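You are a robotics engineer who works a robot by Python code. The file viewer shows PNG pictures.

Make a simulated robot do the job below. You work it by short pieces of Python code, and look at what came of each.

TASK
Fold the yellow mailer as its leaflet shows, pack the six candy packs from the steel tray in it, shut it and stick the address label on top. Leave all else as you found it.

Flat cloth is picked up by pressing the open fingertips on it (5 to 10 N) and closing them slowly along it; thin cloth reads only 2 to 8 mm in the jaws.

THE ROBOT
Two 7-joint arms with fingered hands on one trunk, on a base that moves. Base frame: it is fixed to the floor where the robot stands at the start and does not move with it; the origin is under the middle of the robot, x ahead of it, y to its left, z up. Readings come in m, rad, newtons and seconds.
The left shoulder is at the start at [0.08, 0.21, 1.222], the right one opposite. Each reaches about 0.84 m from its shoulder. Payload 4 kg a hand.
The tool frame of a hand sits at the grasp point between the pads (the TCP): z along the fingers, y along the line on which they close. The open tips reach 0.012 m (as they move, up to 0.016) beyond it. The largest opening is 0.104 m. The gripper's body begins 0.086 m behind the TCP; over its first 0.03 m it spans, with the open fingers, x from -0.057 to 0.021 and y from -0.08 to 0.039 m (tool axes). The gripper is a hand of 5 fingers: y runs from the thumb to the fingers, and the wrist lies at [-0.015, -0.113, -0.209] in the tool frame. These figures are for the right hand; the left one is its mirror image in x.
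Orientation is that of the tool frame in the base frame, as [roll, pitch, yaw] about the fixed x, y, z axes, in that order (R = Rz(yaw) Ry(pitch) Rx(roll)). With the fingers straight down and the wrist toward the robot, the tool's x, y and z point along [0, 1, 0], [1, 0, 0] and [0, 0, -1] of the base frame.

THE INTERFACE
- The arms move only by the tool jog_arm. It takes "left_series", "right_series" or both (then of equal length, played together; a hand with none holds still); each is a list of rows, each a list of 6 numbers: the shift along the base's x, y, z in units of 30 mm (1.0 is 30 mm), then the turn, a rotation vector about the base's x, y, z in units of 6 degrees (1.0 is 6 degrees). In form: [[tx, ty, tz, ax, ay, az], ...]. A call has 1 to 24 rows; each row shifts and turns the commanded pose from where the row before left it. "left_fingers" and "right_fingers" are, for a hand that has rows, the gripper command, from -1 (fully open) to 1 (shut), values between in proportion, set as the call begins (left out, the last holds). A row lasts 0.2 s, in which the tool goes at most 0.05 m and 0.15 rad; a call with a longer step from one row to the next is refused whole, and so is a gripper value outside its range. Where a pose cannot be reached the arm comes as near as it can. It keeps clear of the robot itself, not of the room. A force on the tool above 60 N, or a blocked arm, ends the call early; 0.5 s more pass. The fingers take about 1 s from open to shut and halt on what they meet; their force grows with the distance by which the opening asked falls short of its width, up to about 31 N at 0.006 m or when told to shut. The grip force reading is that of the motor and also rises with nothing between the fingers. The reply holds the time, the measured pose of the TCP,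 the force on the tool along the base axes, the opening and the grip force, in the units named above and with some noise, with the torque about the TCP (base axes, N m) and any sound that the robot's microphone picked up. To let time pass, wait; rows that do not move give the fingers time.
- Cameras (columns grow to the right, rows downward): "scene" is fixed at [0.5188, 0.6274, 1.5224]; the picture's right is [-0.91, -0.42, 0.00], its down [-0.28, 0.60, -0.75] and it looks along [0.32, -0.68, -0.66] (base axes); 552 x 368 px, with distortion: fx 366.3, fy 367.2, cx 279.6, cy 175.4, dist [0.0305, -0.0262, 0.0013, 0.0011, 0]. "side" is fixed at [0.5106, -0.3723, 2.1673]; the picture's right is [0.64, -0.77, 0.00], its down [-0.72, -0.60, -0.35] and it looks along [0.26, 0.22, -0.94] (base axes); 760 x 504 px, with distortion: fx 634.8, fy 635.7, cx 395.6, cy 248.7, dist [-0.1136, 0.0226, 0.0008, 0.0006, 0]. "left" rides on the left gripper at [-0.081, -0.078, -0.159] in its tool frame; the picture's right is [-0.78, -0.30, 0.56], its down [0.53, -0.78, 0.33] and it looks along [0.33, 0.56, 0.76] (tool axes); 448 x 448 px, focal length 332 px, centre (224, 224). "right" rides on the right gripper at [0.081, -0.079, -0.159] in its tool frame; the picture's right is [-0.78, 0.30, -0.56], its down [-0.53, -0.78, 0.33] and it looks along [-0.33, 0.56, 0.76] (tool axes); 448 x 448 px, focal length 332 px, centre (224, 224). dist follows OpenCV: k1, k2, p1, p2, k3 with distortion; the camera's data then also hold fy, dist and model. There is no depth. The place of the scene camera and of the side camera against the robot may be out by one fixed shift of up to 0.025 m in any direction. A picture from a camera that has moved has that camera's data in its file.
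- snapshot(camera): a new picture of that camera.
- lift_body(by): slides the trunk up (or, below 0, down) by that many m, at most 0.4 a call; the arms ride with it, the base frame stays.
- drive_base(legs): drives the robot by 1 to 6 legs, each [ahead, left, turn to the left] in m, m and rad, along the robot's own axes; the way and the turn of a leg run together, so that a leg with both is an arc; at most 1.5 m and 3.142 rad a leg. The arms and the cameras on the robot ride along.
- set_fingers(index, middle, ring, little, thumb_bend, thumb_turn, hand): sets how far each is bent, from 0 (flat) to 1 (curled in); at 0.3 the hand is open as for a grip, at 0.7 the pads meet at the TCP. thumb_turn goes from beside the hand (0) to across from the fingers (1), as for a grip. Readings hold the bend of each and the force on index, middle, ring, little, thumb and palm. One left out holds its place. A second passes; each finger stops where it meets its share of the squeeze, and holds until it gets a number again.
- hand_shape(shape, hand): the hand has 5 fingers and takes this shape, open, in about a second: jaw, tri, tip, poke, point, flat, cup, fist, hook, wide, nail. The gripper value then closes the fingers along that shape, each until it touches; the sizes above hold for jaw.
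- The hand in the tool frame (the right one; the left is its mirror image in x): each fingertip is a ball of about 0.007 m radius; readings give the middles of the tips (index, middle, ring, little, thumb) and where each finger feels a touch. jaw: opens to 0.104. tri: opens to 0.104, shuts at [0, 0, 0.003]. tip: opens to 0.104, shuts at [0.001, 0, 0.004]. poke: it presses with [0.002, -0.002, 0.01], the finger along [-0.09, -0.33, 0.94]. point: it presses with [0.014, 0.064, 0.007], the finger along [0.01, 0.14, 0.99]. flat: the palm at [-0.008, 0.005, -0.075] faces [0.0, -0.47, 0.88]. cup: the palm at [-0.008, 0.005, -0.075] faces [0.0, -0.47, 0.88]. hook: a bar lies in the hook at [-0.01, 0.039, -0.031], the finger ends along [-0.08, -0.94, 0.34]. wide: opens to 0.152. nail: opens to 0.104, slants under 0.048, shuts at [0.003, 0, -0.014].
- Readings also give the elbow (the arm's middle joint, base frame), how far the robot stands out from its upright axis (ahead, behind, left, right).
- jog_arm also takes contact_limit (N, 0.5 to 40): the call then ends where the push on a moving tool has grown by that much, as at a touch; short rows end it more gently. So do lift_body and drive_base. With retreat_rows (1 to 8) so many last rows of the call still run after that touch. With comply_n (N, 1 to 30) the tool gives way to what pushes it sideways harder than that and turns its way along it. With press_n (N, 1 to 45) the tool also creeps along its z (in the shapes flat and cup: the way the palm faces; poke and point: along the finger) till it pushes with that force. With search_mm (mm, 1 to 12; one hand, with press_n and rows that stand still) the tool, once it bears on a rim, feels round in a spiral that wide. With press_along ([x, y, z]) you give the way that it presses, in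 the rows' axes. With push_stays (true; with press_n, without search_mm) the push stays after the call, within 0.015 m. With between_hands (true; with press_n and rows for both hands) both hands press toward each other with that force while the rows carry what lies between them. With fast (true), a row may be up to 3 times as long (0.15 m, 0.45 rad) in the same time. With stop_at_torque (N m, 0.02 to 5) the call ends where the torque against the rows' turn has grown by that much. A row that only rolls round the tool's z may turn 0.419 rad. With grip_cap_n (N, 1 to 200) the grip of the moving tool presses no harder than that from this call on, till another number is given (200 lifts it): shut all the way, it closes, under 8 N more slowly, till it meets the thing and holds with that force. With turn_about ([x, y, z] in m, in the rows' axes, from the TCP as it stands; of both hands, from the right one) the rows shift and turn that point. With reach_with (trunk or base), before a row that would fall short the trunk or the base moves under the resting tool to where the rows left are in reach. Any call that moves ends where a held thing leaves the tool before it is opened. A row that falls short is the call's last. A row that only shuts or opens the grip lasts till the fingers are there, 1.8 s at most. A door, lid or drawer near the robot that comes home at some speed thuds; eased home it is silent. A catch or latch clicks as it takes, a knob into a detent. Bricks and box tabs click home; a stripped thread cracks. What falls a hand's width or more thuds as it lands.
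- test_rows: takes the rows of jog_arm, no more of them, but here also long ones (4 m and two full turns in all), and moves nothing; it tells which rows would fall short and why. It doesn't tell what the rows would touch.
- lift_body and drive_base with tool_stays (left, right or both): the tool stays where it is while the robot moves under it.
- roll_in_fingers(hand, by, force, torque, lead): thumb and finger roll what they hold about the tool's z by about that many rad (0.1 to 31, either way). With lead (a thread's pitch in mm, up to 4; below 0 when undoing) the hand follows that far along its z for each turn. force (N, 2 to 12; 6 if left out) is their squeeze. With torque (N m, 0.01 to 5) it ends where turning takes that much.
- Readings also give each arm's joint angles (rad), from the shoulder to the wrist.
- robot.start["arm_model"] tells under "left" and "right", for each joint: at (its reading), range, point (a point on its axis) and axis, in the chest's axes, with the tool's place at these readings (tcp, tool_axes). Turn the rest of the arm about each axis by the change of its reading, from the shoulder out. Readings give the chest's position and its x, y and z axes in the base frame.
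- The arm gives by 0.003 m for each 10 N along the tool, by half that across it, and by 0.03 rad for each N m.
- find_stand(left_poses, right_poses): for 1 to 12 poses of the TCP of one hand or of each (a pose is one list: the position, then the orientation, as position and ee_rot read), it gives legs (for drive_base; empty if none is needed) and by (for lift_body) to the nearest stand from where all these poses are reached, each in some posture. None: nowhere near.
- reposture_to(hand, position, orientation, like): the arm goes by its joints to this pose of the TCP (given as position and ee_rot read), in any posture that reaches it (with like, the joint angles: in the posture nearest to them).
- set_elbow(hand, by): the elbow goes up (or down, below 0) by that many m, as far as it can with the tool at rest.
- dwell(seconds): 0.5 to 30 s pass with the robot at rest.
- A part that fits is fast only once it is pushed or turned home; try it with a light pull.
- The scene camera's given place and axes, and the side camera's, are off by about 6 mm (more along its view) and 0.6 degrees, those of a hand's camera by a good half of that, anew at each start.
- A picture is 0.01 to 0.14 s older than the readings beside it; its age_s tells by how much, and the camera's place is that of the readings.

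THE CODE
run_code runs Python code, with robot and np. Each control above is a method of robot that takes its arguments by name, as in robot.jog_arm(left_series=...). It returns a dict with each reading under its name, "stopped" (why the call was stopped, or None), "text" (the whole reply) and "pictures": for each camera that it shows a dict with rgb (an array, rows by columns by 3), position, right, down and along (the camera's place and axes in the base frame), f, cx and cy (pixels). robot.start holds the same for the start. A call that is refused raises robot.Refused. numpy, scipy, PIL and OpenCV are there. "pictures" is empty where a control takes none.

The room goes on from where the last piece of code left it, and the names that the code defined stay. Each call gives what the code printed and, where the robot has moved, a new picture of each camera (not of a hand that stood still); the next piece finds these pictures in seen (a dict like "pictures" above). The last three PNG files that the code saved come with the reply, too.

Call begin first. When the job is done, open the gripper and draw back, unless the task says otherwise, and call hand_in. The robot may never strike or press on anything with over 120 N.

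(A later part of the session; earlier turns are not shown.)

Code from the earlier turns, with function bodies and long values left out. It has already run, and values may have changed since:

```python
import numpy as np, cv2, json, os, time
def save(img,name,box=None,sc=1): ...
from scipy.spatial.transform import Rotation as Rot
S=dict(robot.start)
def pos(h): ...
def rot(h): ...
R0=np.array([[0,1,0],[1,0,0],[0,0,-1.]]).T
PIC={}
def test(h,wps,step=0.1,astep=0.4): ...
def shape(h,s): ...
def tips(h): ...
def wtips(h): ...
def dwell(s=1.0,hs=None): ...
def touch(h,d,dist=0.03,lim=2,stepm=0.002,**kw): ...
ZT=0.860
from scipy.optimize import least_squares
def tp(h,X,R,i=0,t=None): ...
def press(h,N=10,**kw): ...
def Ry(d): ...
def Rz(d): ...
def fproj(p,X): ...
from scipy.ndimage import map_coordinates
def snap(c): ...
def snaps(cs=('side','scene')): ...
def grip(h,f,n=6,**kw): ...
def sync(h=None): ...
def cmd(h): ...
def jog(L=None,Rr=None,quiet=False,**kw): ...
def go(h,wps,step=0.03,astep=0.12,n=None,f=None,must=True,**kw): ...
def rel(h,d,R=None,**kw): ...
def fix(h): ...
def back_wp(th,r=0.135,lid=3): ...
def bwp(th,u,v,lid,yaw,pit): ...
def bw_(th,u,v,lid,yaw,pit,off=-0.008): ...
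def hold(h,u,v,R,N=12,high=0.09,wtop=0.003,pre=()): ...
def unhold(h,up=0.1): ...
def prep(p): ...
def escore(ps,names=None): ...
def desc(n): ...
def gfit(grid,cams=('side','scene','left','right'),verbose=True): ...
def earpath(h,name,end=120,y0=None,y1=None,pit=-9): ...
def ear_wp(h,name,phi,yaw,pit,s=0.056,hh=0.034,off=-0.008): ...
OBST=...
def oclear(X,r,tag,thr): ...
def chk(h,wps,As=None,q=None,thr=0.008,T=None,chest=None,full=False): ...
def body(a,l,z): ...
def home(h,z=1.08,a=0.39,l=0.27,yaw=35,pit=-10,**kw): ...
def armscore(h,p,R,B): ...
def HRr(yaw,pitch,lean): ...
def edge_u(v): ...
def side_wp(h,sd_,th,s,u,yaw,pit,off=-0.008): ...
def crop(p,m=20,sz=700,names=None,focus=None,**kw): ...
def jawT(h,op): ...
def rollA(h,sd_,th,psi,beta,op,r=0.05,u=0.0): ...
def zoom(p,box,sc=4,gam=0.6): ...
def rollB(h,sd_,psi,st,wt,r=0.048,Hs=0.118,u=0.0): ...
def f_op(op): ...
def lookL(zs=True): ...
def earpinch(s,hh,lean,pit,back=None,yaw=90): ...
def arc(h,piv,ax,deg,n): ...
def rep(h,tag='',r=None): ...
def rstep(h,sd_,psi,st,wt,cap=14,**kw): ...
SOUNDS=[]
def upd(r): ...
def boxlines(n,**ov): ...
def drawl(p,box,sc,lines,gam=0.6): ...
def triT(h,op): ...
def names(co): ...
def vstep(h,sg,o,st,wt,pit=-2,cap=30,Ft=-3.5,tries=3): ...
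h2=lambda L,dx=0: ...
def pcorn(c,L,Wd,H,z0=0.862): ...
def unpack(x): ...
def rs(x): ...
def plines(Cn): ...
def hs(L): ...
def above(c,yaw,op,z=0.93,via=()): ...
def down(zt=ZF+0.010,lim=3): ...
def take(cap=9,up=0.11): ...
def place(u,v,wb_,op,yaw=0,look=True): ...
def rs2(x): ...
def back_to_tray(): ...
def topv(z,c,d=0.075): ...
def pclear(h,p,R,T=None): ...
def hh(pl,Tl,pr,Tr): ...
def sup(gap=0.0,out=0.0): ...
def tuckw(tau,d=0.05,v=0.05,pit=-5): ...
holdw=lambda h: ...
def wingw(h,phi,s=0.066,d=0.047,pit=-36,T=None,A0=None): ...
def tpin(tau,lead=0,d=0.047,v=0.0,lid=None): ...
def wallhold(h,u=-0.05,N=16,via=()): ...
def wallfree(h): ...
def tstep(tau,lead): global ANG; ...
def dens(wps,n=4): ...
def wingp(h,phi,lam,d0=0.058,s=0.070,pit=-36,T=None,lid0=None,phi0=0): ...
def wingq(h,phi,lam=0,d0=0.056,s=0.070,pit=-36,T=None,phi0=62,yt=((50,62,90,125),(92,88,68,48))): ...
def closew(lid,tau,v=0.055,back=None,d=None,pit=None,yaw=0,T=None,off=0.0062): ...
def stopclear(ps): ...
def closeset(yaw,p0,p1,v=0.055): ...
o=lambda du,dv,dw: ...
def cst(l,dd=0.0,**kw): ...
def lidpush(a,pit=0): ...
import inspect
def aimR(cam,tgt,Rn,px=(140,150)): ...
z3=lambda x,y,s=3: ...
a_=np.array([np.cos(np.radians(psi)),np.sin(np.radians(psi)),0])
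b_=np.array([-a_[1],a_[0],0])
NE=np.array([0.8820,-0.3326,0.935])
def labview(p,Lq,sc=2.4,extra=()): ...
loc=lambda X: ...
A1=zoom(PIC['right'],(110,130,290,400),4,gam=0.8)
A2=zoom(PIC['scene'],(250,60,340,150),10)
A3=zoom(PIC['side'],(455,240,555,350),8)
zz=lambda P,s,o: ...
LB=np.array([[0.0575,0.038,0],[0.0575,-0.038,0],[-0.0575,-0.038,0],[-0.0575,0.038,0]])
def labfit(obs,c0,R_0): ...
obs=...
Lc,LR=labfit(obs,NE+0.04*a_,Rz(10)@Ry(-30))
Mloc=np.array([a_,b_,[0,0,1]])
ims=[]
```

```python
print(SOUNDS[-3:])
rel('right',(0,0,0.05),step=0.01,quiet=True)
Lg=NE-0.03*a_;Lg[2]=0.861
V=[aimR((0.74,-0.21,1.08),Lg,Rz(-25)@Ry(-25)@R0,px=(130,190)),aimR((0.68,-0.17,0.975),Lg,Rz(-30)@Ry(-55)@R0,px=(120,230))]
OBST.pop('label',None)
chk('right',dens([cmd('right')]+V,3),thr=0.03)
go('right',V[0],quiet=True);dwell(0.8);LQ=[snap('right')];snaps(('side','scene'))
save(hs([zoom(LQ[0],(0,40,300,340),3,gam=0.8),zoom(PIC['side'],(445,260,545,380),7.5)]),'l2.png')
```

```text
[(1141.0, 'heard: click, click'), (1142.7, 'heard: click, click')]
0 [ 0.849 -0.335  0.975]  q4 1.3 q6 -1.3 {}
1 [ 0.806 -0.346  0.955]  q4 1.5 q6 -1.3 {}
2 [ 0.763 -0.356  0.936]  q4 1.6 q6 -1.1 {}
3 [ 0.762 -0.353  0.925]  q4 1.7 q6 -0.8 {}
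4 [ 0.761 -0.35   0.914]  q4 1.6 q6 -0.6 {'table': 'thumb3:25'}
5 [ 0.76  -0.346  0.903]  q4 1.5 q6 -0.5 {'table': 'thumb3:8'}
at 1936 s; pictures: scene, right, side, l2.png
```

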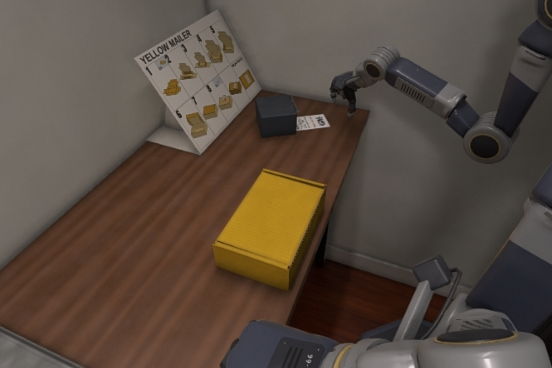

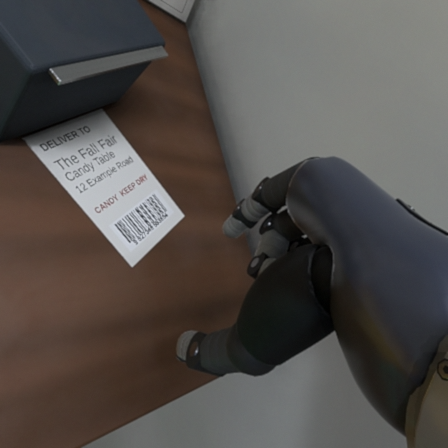

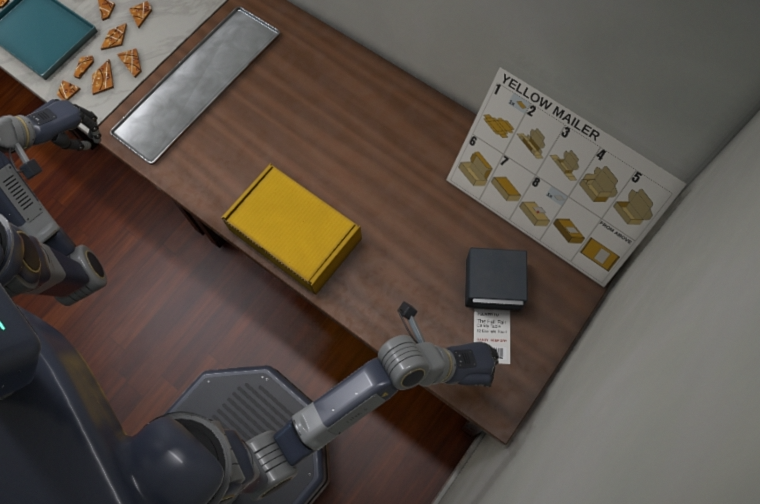

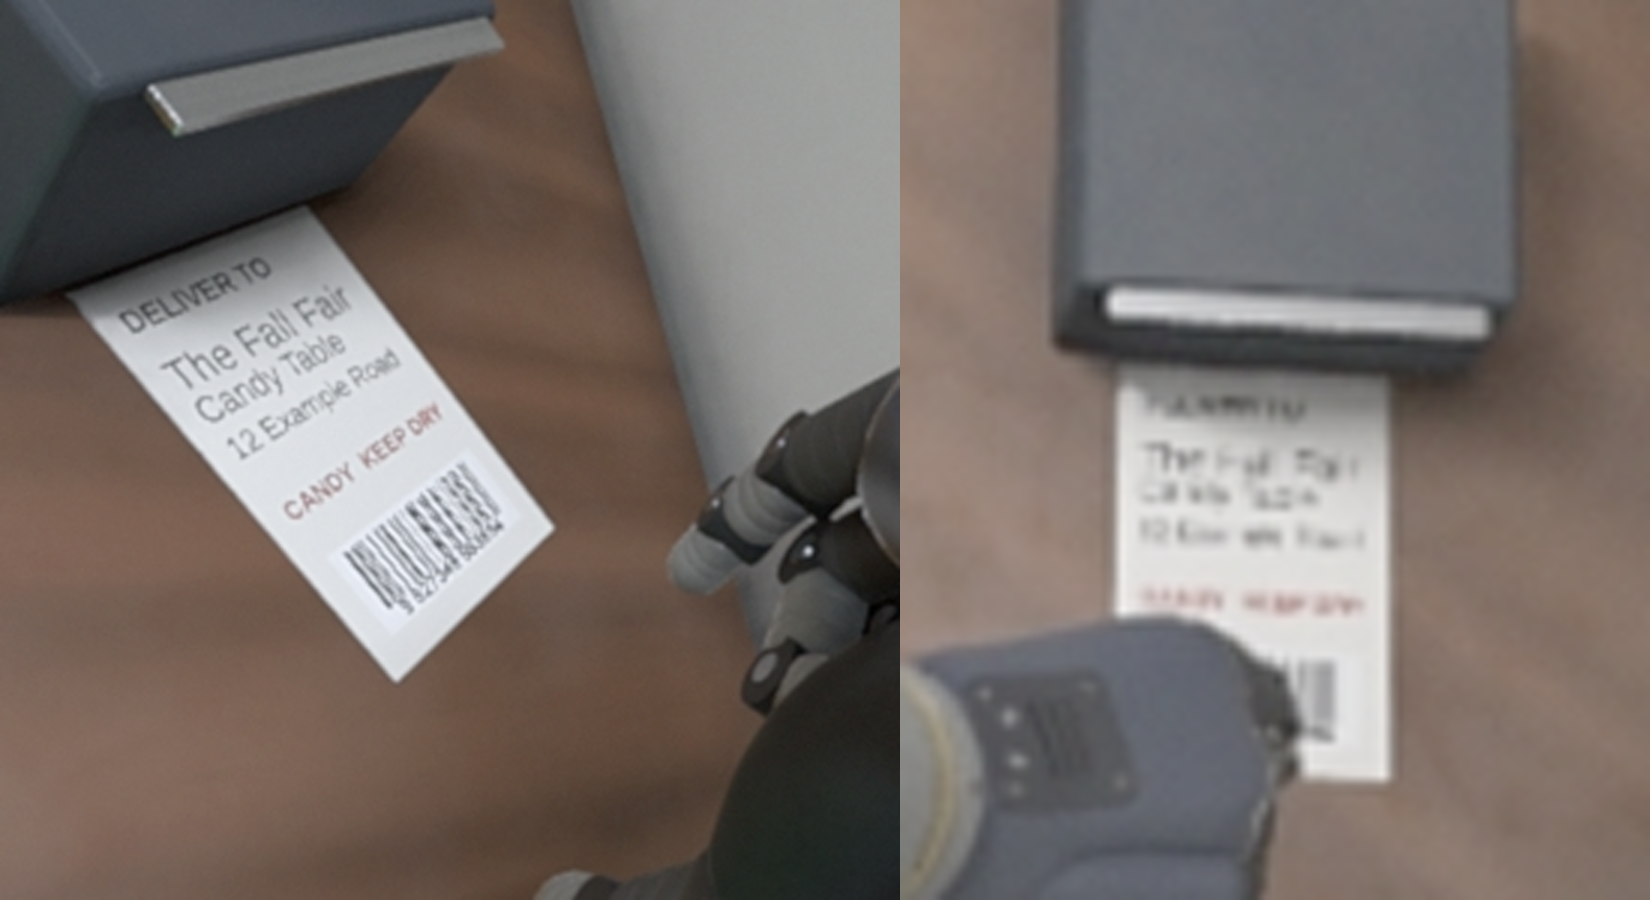

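```python
obs=[(LQ[0],zz([(66,293),(306,205),(556,527),(397,682)],3,(0,40)),1),(PIC['side'],zz([(217,366),(489,376),(493,778),(np.nan,np.nan)],7.5,(445,260)),0.2)]
Lc,LR=labfit(obs,Lg,Rz(36));print('centre',Lc,loc(Lc),'\n',np.round(Mloc@LR,3));print('corners',Lc+LB@LR.T)
grip('right',f_op(0.02),n=6,quiet=True)
V1=aimR((0.70,-0.19,0.965),Lc,Rz(-30)@Ry(-55)@R0,px=(120,235));chk('right',[V1],thr=0.03)
go('right',V1,quiet=True,contact_limit=3);dwell(0.8);LQ.append(snap('right'))
im=labview(LQ[1],Lc+LB@LR.T,3);save(im[200:1000,:900],'l1.png');save(zoom(LQ[1],(0,120,230,330),5,gam=0.7),'l3.png')
```

```text
res mm [-0.2 -0.  -0.3 -0.3  0.1  0.3  0.1 -0.   0.6  0.3  0.5  0.5  0.3  0.7]
centre [ 0.86   -0.3467  0.8606] [-0.026   0.0018 -0.0744] 
 [[ 1.    -0.004  0.006]
 [ 0.004  1.     0.007]
 [-0.006 -0.007  1.   ]]
corners [[ 0.8833 -0.2818  0.86  ]
 [ 0.9288 -0.3426  0.8605]
 [ 0.8368 -0.4116  0.8612]
 [ 0.7912 -0.3507  0.8607]]
0 [ 0.784 -0.364  0.892]  q4 1.4 q6 -0.4 {'table': 'thumb3:11'}
at 1941 s; pictures: scene, right, side, l1.png, l3.png
```

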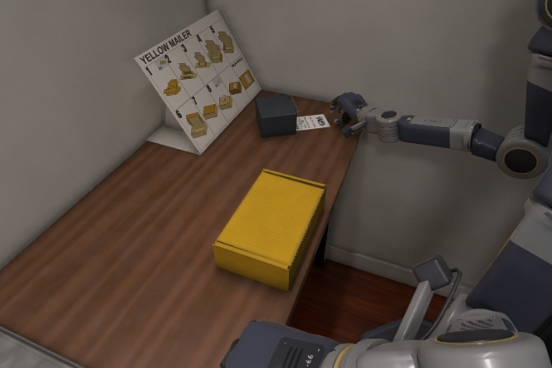

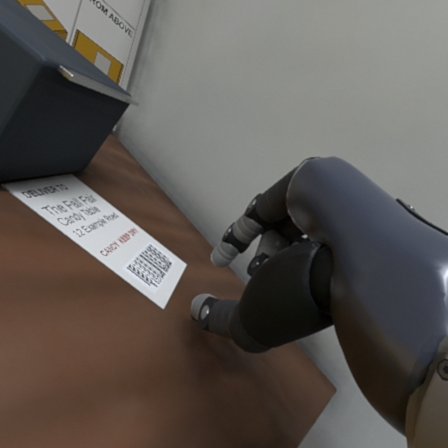

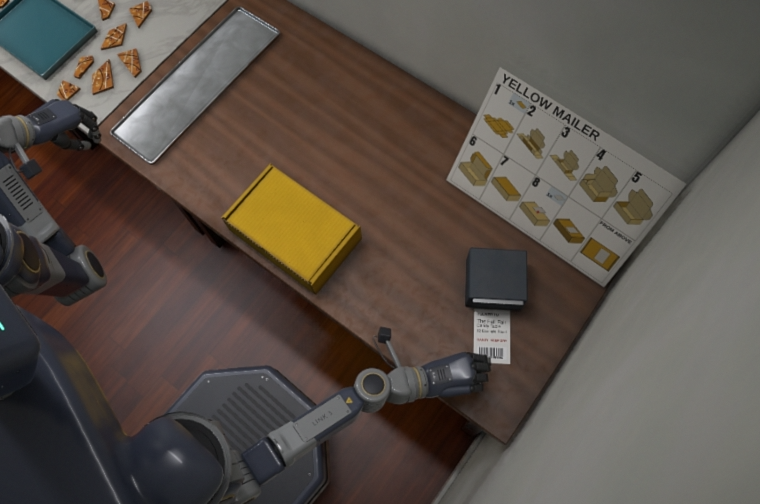

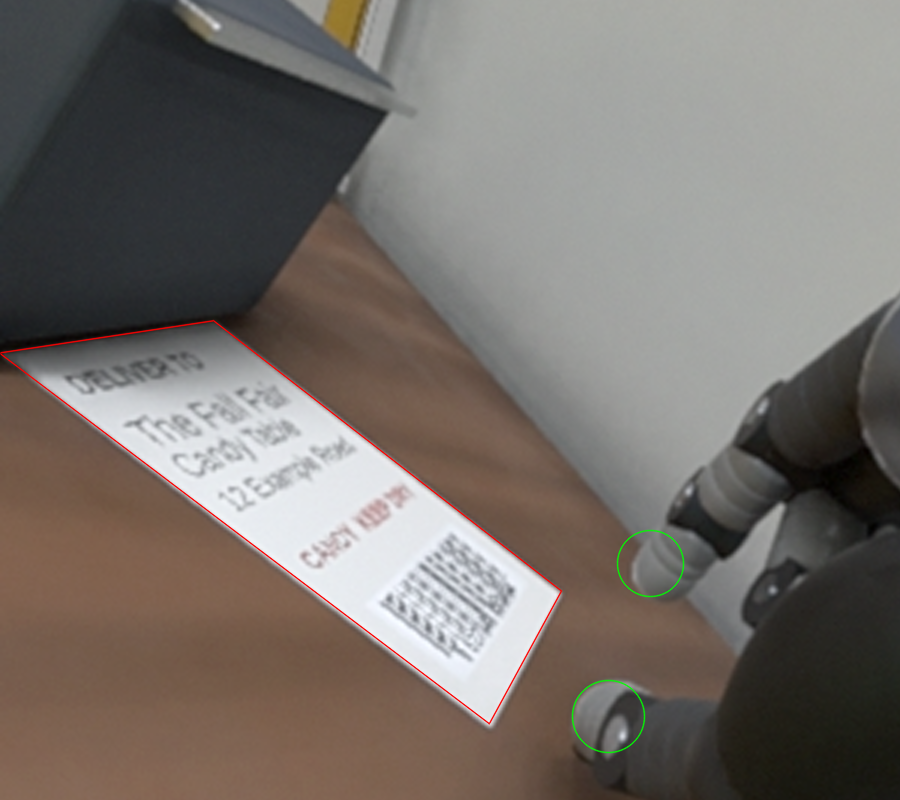

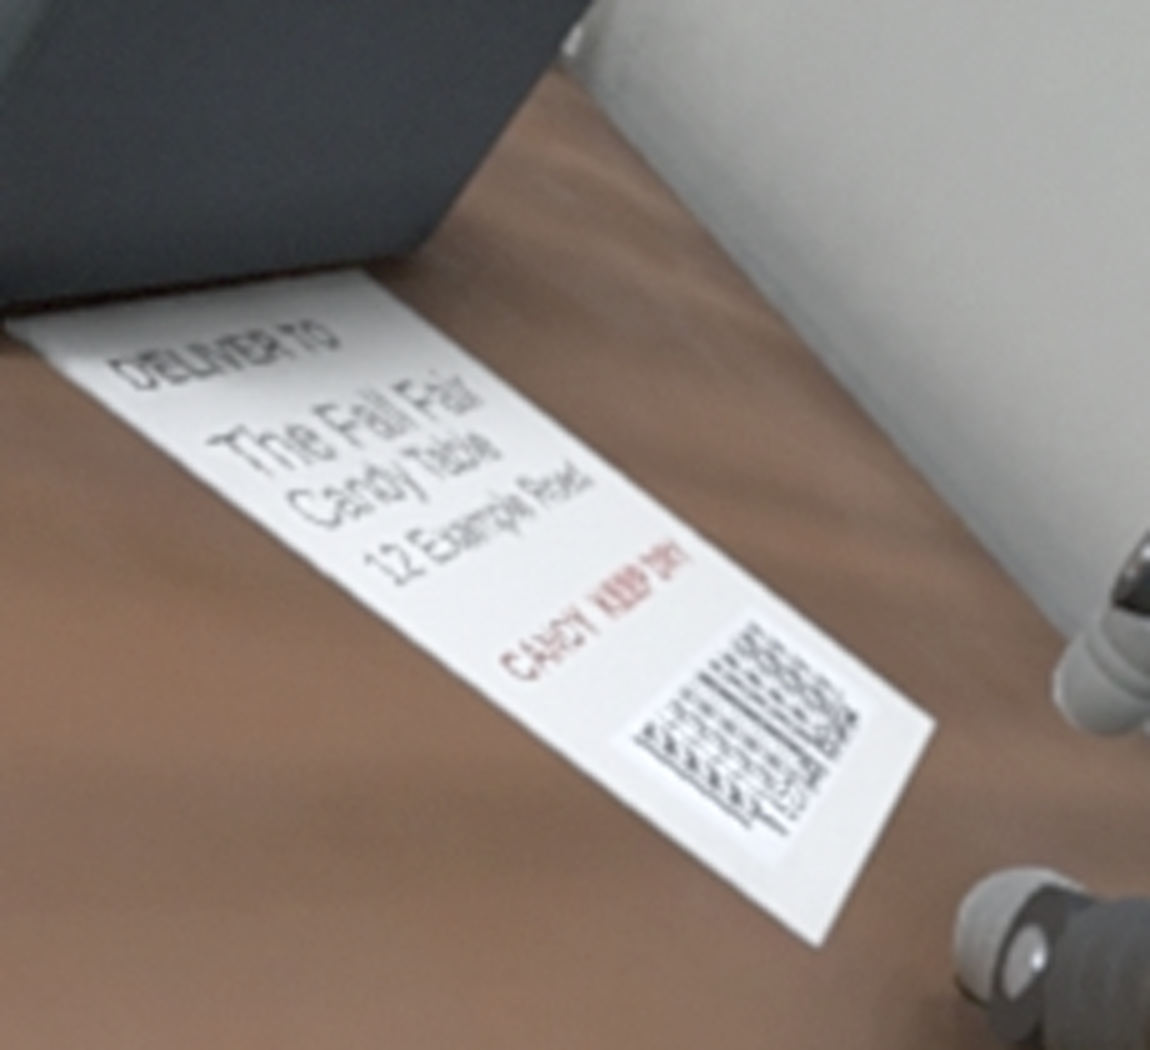

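```python
go('right',[(np.array([0.78,-0.33,0.99]),Rz(-15)@Ry(-25)@R0)],quiet=True)
shape('right','poke');dwell(0.5);Tp=tips('right');print(Tp)
Rk=Rz(-12)@Ry(-17)@R0
Lh=np.degrees(np.arctan2(LR[1,0],LR[0,0]));print(Lc,Lh)
def pushsim(c,hd,path,pt,rho=0.066):
    c=np.array(c[:2]);th=np.radians(hd);x,y=pt
    for d in path:
        for _ in range(20):
            R2=np.array([[np.cos(th),-np.sin(th)],[np.sin(th),np.cos(th)]]);v=R2.T@np.array(d[:2])/20
            w=(x*v[1]-y*v[0])/(rho**2+x*x+y*y);c=c+R2@np.array([v[0]+w*y,v[1]-w*x]);th+=w
    return np.round(c,3),round(np.degrees(th),1)
for e in (0,0.005,0.01,0.015,0.02): print(e,[pushsim(Lc,Lh,[b_*0.04]*k,(-e,-0.038)) for k in (1,2,3,4)])
X0_=Lc+LR@[-0.012,-0.038-0.014,0];X0_[2]=ZT+0.007
ps=tp('right',X0_,Rk);print(X0_)
chk('right',dens([cmd('right'),(ps[0]+[0,0,0.05],Rk),ps,(ps[0]+0.16*b_,Rk)],2),thr=0.03,full=True)
test('right',[(ps[0]+[0,0,0.05],Rk),ps,(ps[0]+0.16*b_,Rk)]);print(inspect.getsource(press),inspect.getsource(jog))
```

```text
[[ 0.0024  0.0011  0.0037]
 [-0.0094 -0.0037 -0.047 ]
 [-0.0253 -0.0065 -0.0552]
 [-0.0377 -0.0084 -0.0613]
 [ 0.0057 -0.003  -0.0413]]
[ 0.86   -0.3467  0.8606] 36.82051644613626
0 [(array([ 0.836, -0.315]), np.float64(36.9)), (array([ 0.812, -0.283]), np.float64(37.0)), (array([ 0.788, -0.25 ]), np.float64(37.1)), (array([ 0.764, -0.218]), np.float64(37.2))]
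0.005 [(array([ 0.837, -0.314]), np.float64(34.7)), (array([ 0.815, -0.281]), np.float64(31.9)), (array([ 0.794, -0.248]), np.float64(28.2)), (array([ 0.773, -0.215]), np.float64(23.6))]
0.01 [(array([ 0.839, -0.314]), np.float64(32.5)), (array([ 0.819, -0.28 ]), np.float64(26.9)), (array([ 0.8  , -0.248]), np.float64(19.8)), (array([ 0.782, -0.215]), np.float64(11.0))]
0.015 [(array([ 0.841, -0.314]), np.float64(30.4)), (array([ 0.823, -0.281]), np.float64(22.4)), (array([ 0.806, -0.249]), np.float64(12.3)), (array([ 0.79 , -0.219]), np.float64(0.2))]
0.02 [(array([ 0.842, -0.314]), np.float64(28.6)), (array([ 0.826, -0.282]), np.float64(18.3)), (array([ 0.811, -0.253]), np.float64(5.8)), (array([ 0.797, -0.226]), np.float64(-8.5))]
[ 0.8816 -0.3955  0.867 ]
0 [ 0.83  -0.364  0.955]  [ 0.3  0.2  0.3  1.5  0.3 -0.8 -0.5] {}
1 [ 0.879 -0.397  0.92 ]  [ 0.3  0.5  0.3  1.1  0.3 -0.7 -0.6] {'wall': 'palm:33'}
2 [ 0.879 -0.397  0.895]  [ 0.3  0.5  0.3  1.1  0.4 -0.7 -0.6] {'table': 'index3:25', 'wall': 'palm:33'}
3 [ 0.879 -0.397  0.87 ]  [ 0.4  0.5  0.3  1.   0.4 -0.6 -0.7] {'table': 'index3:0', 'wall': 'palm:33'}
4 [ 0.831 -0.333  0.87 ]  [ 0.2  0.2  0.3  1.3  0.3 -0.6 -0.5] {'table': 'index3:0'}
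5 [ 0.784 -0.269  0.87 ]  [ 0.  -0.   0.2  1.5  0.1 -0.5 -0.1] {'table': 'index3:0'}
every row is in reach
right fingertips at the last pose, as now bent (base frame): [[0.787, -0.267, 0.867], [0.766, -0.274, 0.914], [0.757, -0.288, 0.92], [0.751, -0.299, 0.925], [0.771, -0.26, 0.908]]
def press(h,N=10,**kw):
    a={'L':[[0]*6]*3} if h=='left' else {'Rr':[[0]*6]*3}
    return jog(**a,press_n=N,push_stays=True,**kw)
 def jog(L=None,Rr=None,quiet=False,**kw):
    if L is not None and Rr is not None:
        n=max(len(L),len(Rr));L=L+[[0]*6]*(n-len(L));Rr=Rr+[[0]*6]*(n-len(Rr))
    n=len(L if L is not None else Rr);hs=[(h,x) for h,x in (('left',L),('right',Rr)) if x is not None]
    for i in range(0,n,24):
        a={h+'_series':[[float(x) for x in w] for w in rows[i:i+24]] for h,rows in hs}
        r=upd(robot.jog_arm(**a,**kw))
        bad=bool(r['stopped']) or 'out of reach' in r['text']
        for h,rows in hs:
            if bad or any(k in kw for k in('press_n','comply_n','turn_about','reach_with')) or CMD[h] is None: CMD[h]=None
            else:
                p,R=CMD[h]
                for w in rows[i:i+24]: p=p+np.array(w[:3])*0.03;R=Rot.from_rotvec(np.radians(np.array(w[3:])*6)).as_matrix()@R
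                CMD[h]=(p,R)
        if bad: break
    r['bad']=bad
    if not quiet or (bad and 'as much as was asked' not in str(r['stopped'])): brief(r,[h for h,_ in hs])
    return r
at 1945 s; pictures: scene, right, side
```

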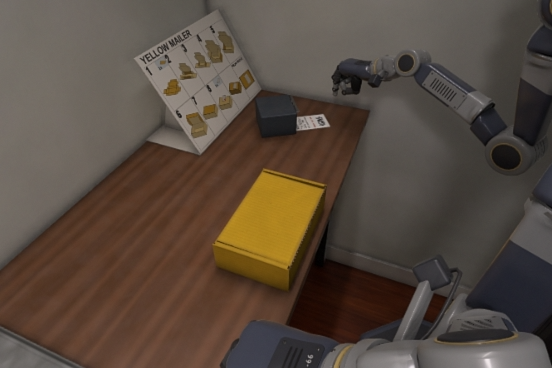

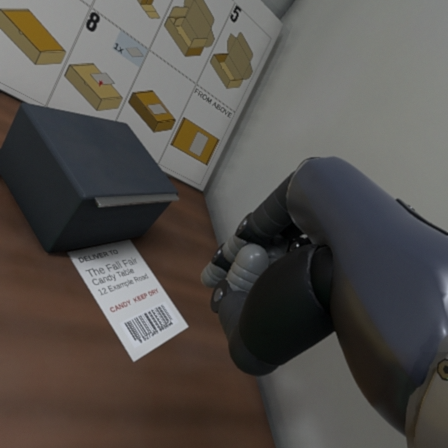

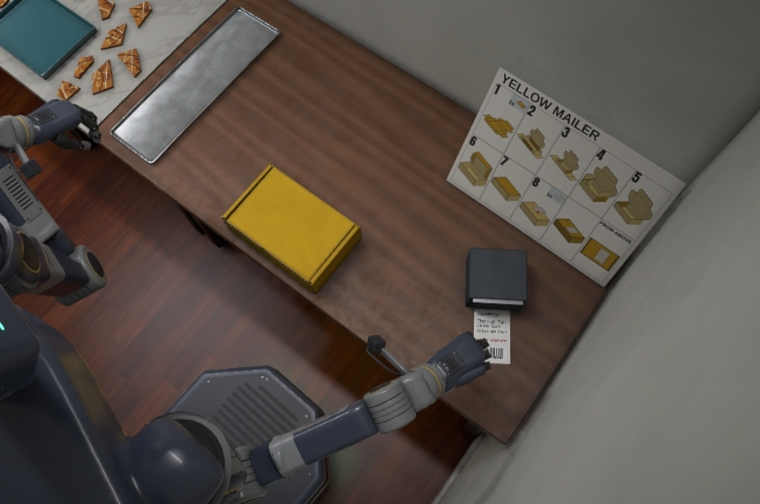

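```python
X0_=Lc+LR@[-0.002,-0.038-0.013,0];X0_[2]=ZT+0.007
ps=tp('right',X0_,Rk)
go('right',[(ps[0]+[0,0,0.06],Rk),(ps[0]+[0,0,0.008],Rk)],step=0.02,quiet=True);fix('right')
r=touch('right',(0,0,-1),dist=0.014,lim=1.5,stepm=0.0008,quiet=True);rep('right','table',r);print(wtips('right')[0])
def skim(d,N=2.0,step=0.004):
    n=int(np.ceil(np.linalg.norm(d)/step));row=list(np.array([d[0],d[1],0])/n/0.03)+[0,0,0]
    r=jog(Rr=[row]*n,press_n=N,press_along=[0,0,-1],quiet=True);dwell(0.5)
    print('tip',np.round(wtips('right')[0],4),'F',S['right_mean force'],S['right_finger forces'][0],r['stopped']);return r
def labtop(p,Lq):
    return labview(p,Lq,2)
d=b_-0.15*a_;d=d/np.linalg.norm(d)
skim(d*0.04)
LQ.append(snap('right'));save(labview(LQ[-1],Lc+LB@LR.T,2),'l1.png')
```

```text
table op 0.000 F [0.  0.2 0.7] Fo [0.3 0.6 0.3] [0.4, 0.1, 0.1, 0.1, 0.1, 0.0] mid [-0.5251  0.0539] th [-0.5112  0.0486]
[ 0.8896 -0.3881  0.8677]
tip [ 0.864  -0.3581  0.869 ] F [0.23, -0.9, 3.13] 2.8 None
at 1956 s; pictures: scene, right, side, l1.png
```

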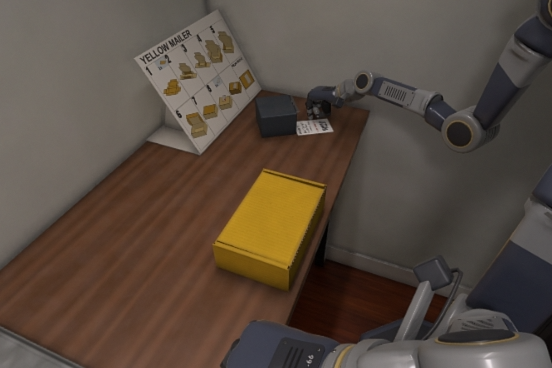

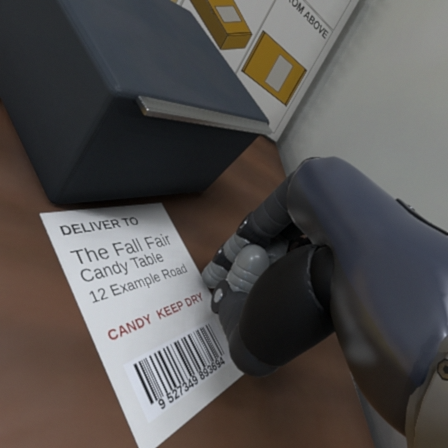

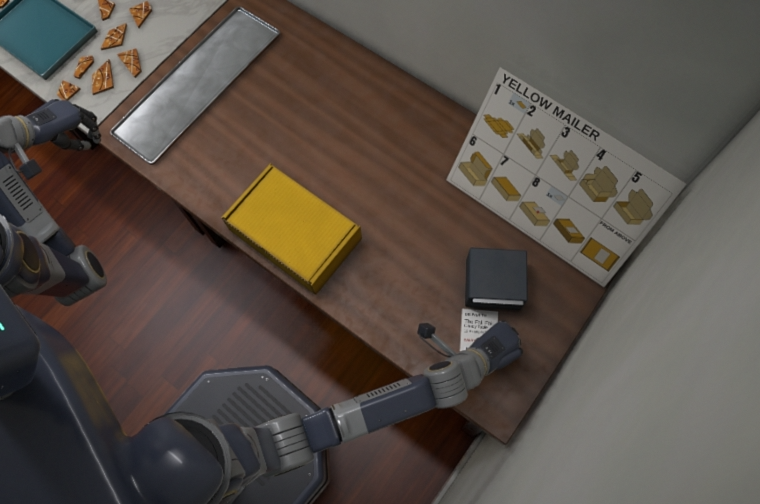

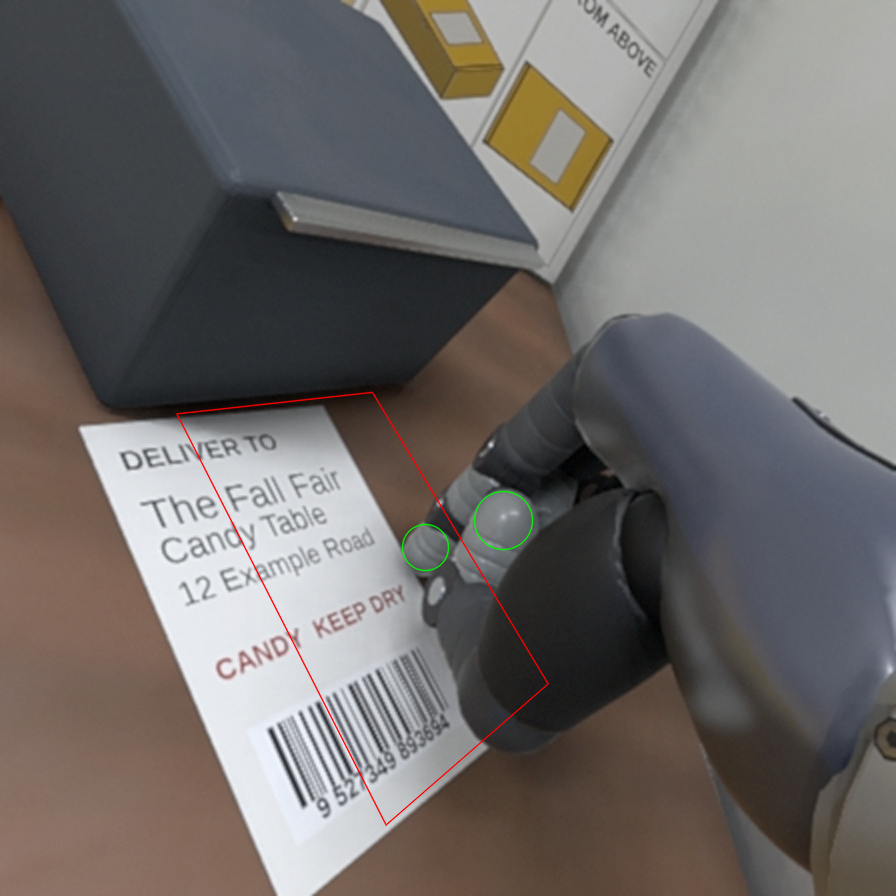

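```python
LAB={'c':np.array([0.843,-0.326,0.8606]),'h':36.8}
def labq(c=None,h=None): return (LAB['c'] if c is None else c)+LB@Rz(LAB['h'] if h is None else h).T
def labplane(ps,ranges=(14,8,4,2.5),ws=None,chan=2):
    ss=np.linspace(0.06,0.94,22)
    for rg in ranges:
        Q=labq();obs=[]
        for k,p in enumerate(ps):
            im=cv2.GaussianBlur(np.asarray(p['rgb']).astype(np.float32),(0,0),0.6)
            for e in range(4):
                A_,B_=Q[e],Q[(e+1)%4];t=(B_-A_)/np.linalg.norm(B_-A_);n=np.array([-t[1],t[0],0]);n*=np.sign(n@(A_-LAB['c']))
                o=np.arange(-rg-3,rg+3.01,0.25)/1000
                for s in ss:
                    X=A_+(B_-A_)*s+o[:,None]*n;uv=fproj(p,X)
                    if uv.min()<2 or uv[:,0].max()>im.shape[1]-3 or uv[:,1].max()>im.shape[0]-3: continue
                    c=np.stack([map_coordinates(im[...,j],[uv[:,1],uv[:,0]],order=1) for j in range(3)],-1)
                    g=c[:-8,chan]-c[8:,chan];ci,co=c[:-20],c[20:]
                    ok=np.zeros(len(g),bool);ok[6:-6]=(ci[:,2]>0.85*ci[:,0])&(ci[:,2]>95)&(co[:,2]<0.85*co[:,0])
                    g=g*ok;j=g.argmax()
                    if g[j]>15: obs.append((e,X[j+4],1 if ws is None else ws[k]))
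        def rs(x):
            c=np.array([x[0],x[1],LAB['c'][2]]);R=Rz(x[2]);out=[]
            for e,X,w in obs:
                Y=R.T@(X-c);out.append(w*1000*[Y[0]-0.0575,Y[1]+0.038,Y[0]+0.0575,Y[1]-0.038][e])
            return np.array(out)
        s=least_squares(rs,[*LAB['c'][:2],LAB['h']],loss='soft_l1',f_scale=0.7,x_scale=[.001,.001,1]);LAB['c']=np.array([s.x[0],s.x[1],LAB['c'][2]]);LAB['h']=s.x[2]
    print('label',np.round(LAB['c'],4),round(LAB['h'],1),'n',[sum(o[0]==e for o in obs) for e in range(4)],'med',round(np.median(np.abs(s.fun)),2),'tip in label',np.round(Rz(LAB['h']).T@(wtips('right')[0]-LAB['c']),4))
snaps(('right','side'));labplane([PIC['right'],PIC['side']],ws=[1,0.3]);save(labview(PIC['right'],labq(),2),'l1.png')
```

```text
label [ 0.842  -0.3257  0.8606] 35.2 n [14, 12, 17, 39] med 0.24 tip in label [-0.0007 -0.0391  0.0084]
at 1956 s; pictures: l1.png
```

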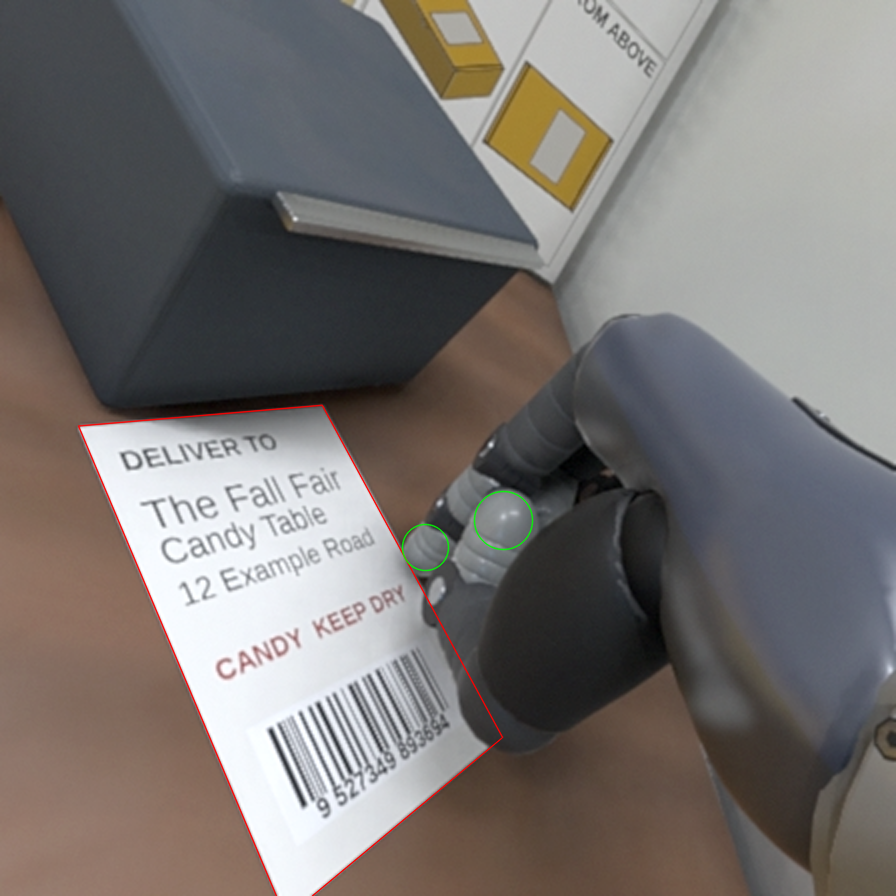

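```python
def setdown(X,R=None,up=0.008):
    R=rot('right') if R is None else R;sync('right');rel('right',(0,0,up),step=0.003,quiet=True)
    ps=tp('right',np.array([X[0],X[1],ZT+0.007+up]),R);go('right',ps,step=0.015,quiet=True);fix('right')
    r=touch('right',(0,0,-1),dist=up+0.006,lim=1.2,stepm=0.0008,quiet=True);dwell(0.5);print('down',np.round(wtips('right')[0],4),S['right_finger forces'][0])
def lookl(pred=None):
    if pred is not None: LAB['c'][:2],LAB['h']=pred
    snaps(('right','side'));labplane([PIC['right'],PIC['side']],ws=[1,0.3])
setdown(LAB['c']+Rz(LAB['h'])@[-0.019,-0.047,0],Rk);lookl()
for i,L_ in enumerate((0.04,0.04,0.04)):
    y=Rz(LAB['h']).T@(wtips('right')[0]-LAB['c']);gap=max(0,-y[1]-0.0395)
    pred=pushsim(LAB['c'],LAB['h'],[b_*(L_-gap)],(y[0],-0.038));skim(b_*L_,N=1.5);print('pred',pred);lookl(pred)
    if np.linalg.norm(LAB['c'][:2]-pred[0])>0.008 or LAB['h']<8: break
save(labview(PIC['right'],labq(),2),'l1.png')
```

```text
down [ 0.8549 -0.375   0.8654] 0.0
label [ 0.8351 -0.3206  0.8606] 34.8 n [24, 30, 19, 32] med 0.26 tip in label [-0.0148 -0.056   0.0048]
tip [ 0.8276 -0.3434  0.866 ] F [0.37, -0.25, 1.71] 2.0 None
pred (array([ 0.824, -0.301]), np.float64(30.9))
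label [ 0.8247 -0.3017  0.8606] 30.0 n [35, 20, 22, 44] med 0.23 tip in label [-0.0183 -0.0376  0.0054]
tip [ 0.8048 -0.3133  0.8681] F [-0.2, -0.4, 2.21] 1.9 None
pred (array([ 0.808, -0.27 ]), np.float64(20.6))
label [ 0.8089 -0.2709  0.8606] 23.1 n [44, 19, 25, 44] med 0.29 tip in label [-0.0204 -0.0375  0.0075]
tip [ 0.7791 -0.278   0.8669] F [0.97, 0.15, 3.68] 3.0 None
pred (array([ 0.794, -0.24 ]), np.float64(11.4))
label [ 0.7856 -0.2406  0.8606] 20.8 n [44, 18, 25, 44] med 0.27 tip in label [-0.0194 -0.0326  0.0063]
at 1972 s; pictures: scene, right, side, l1.png
```

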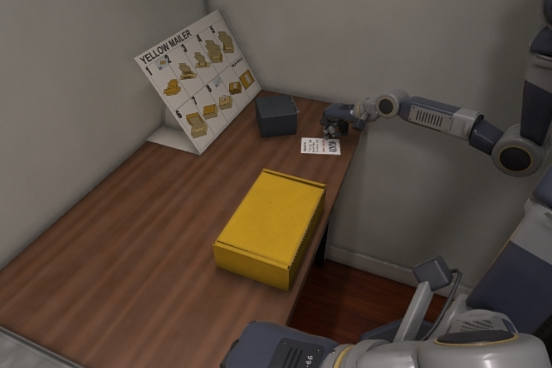

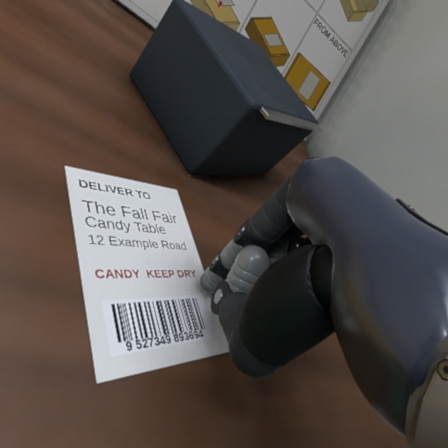

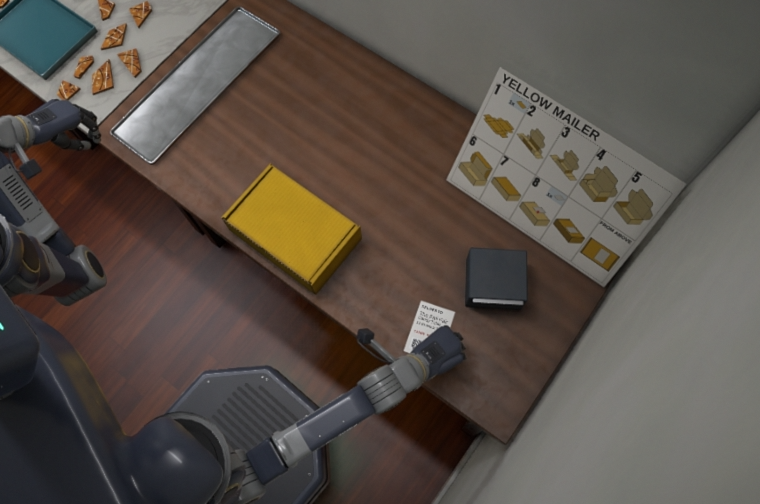

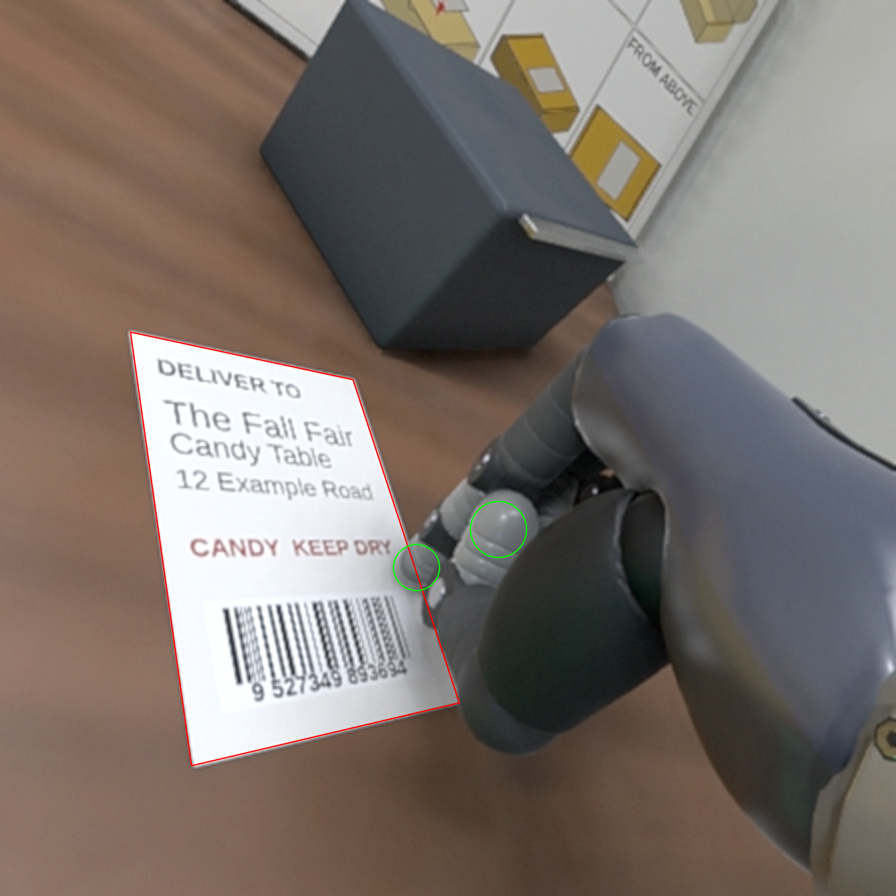

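```python
sync('right');rel('right',(0,0,0.006),step=0.001,quiet=True);dwell(0.4);lookl()
setdown(LAB['c']+Rz(LAB['h'])@[-0.042,-0.047,0],Rk,up=0.004);lookl()
d=Rz(LAB['h']-5)@[0,1,0];y=Rz(LAB['h']).T@(wtips('right')[0]-LAB['c']);gap=max(0,-y[1]-0.039)
for L_ in (0.02,0.03,0.04): print(L_,pushsim(LAB['c'],LAB['h'],[d*L_],(y[0],-0.038)))
pred=pushsim(LAB['c'],LAB['h'],[d*0.032],(y[0],-0.038));skim(d*(0.032+gap),N=1.5);lookl(pred)
save(labview(PIC['right'],labq(),2),'l1.png')
```

```text
Traceback (most recent call last):
  File "code228", line 1, in <module>
    sync('right');rel('right',(0,0,0.006),step=0.001,quiet=True);dwell(0.4);lookl()
                                                                 ~~~~~^^^^^
  File "code11", line 3, in dwell
    r=upd(robot.dwell(seconds=s))
          ~~~~~~~~~~~^^^^^^^^^^^
Refused: 0.4 is not a number from 0.5 to 30
at 1975 s; pictures: scene, right, side
```

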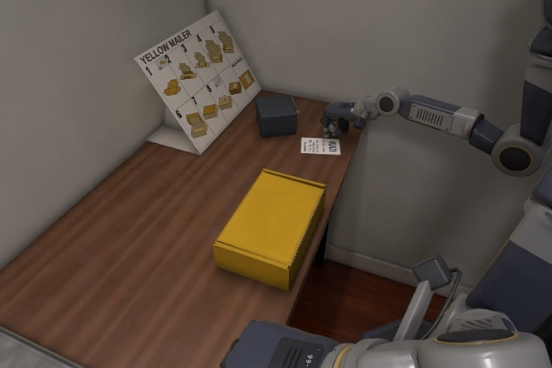

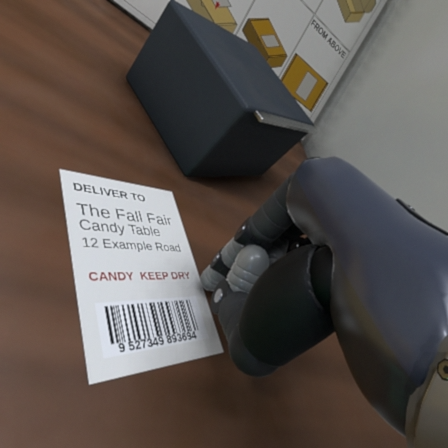

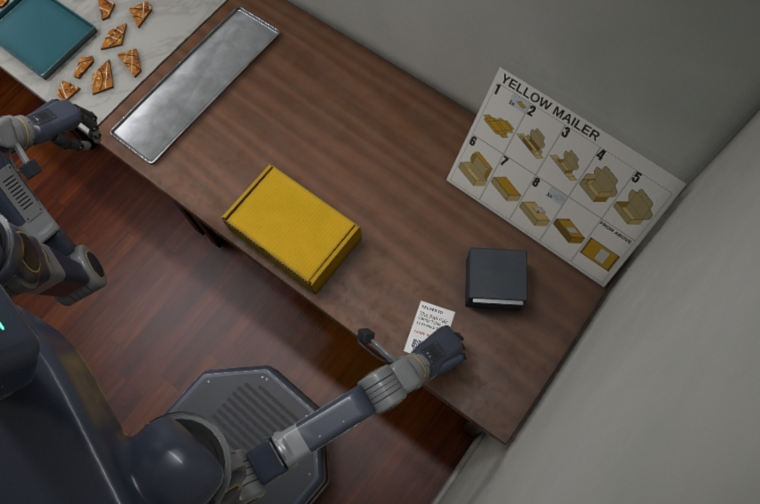

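```python
lookl()
setdown(LAB['c']+Rz(LAB['h'])@[-0.042,-0.047,0],Rk,up=0.004);lookl()
d=Rz(LAB['h']-5)@[0,1,0];y=Rz(LAB['h']).T@(wtips('right')[0]-LAB['c']);gap=max(0,-y[1]-0.039)
for L_ in (0.02,0.03,0.04): print(L_,pushsim(LAB['c'],LAB['h'],[d*L_],(y[0],-0.038)))
pred=pushsim(LAB['c'],LAB['h'],[d*0.032],(y[0],-0.038));skim(d*(0.032+gap),N=1.5);lookl(pred)
sync('right');rel('right',(0,0,0.006),step=0.001,quiet=True);dwell(0.5);lookl()
save(labview(PIC['right'],labq(),2),'l1.png')
```

```text
label [ 0.7841 -0.2408  0.8606] 21.0 n [44, 25, 25, 44] med 0.23 tip in label [-0.0177 -0.0338  0.0103]
down [ 0.7639 -0.301   0.8669] 0.5
label [ 0.7849 -0.2394  0.8606] 21.1 n [44, 34, 33, 44] med 0.25 tip in label [-0.0417 -0.0499  0.0063]
0.02 (array([ 0.785, -0.223]), np.float64(15.0))
0.03 (array([ 0.784, -0.215]), np.float64(11.7))
0.04 (array([ 0.784, -0.208]), np.float64(8.2))
tip [ 0.7503 -0.2589  0.8662] F [0.75, -0.29, 0.93] 0.7 None
label [ 0.7785 -0.2312  0.8606] 25.3 n [44, 26, 16, 44] med 0.23 tip in label [-0.0373 -0.013   0.0056]
label [ 0.7795 -0.2309  0.8606] 25.3 n [44, 26, 17, 43] med 0.26 tip in label [-0.0373 -0.013   0.0108]
at 1986 s; pictures: scene, right, side, l1.png
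```

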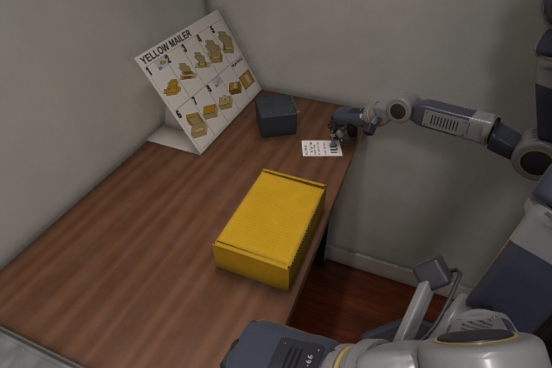

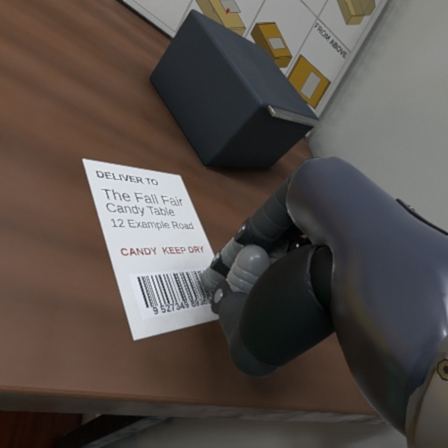

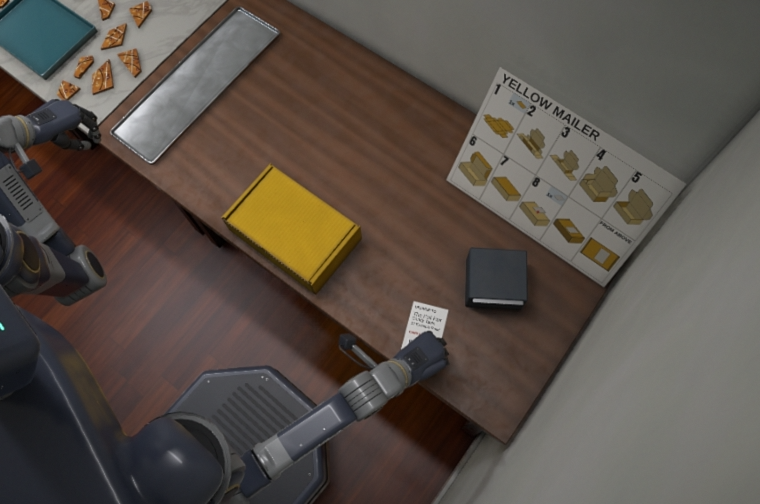

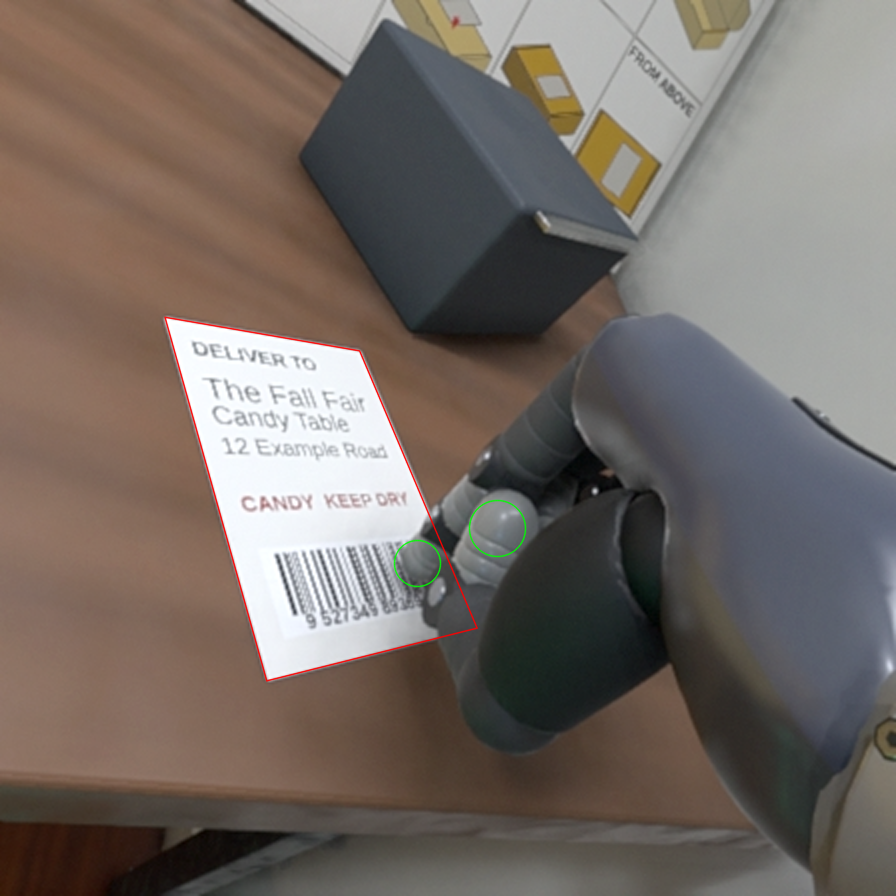

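```python
rel('right',(0,0,0.008),step=0.003,quiet=True)
setdown(LAB['c']+Rz(LAB['h'])@[0.0575+0.012,-0.010,0],Rk,up=0.006);press('right',3,press_along=[0,0,-1],quiet=True);lookl()
d=Rz(LAB['h']-3)@[-1,0,0];y=Rz(LAB['h']).T@(wtips('right')[0]-LAB['c']);gap=max(0,y[0]-0.059)
pred=pushsim(LAB['c'],LAB['h'],[d*0.03],(0.0575,y[1]));skim(d*(0.03+gap),N=3,step=0.003);print(pred);lookl(pred)
save(labview(PIC['right'],labq(),2),'l1.png')
```

```text
down [ 0.8484 -0.2088  0.8666] 1.1
label [ 0.7775 -0.2318  0.8606] 25.8 n [13, 21, 22, 13] med 0.47 tip in label [ 0.0738 -0.0101  0.0058]
tip [ 0.805  -0.2276  0.8679] F [1.2, 0.07, 2.85] 2.9 None
(array([ 0.749, -0.242]), np.float64(24.0))
label [ 0.7766 -0.2301  0.8606] 25.7 n [28, 7, 23, 25] med 0.39 tip in label [ 0.0266 -0.0101  0.0073]
at 2000 s; pictures: scene, right, side, l1.png
```

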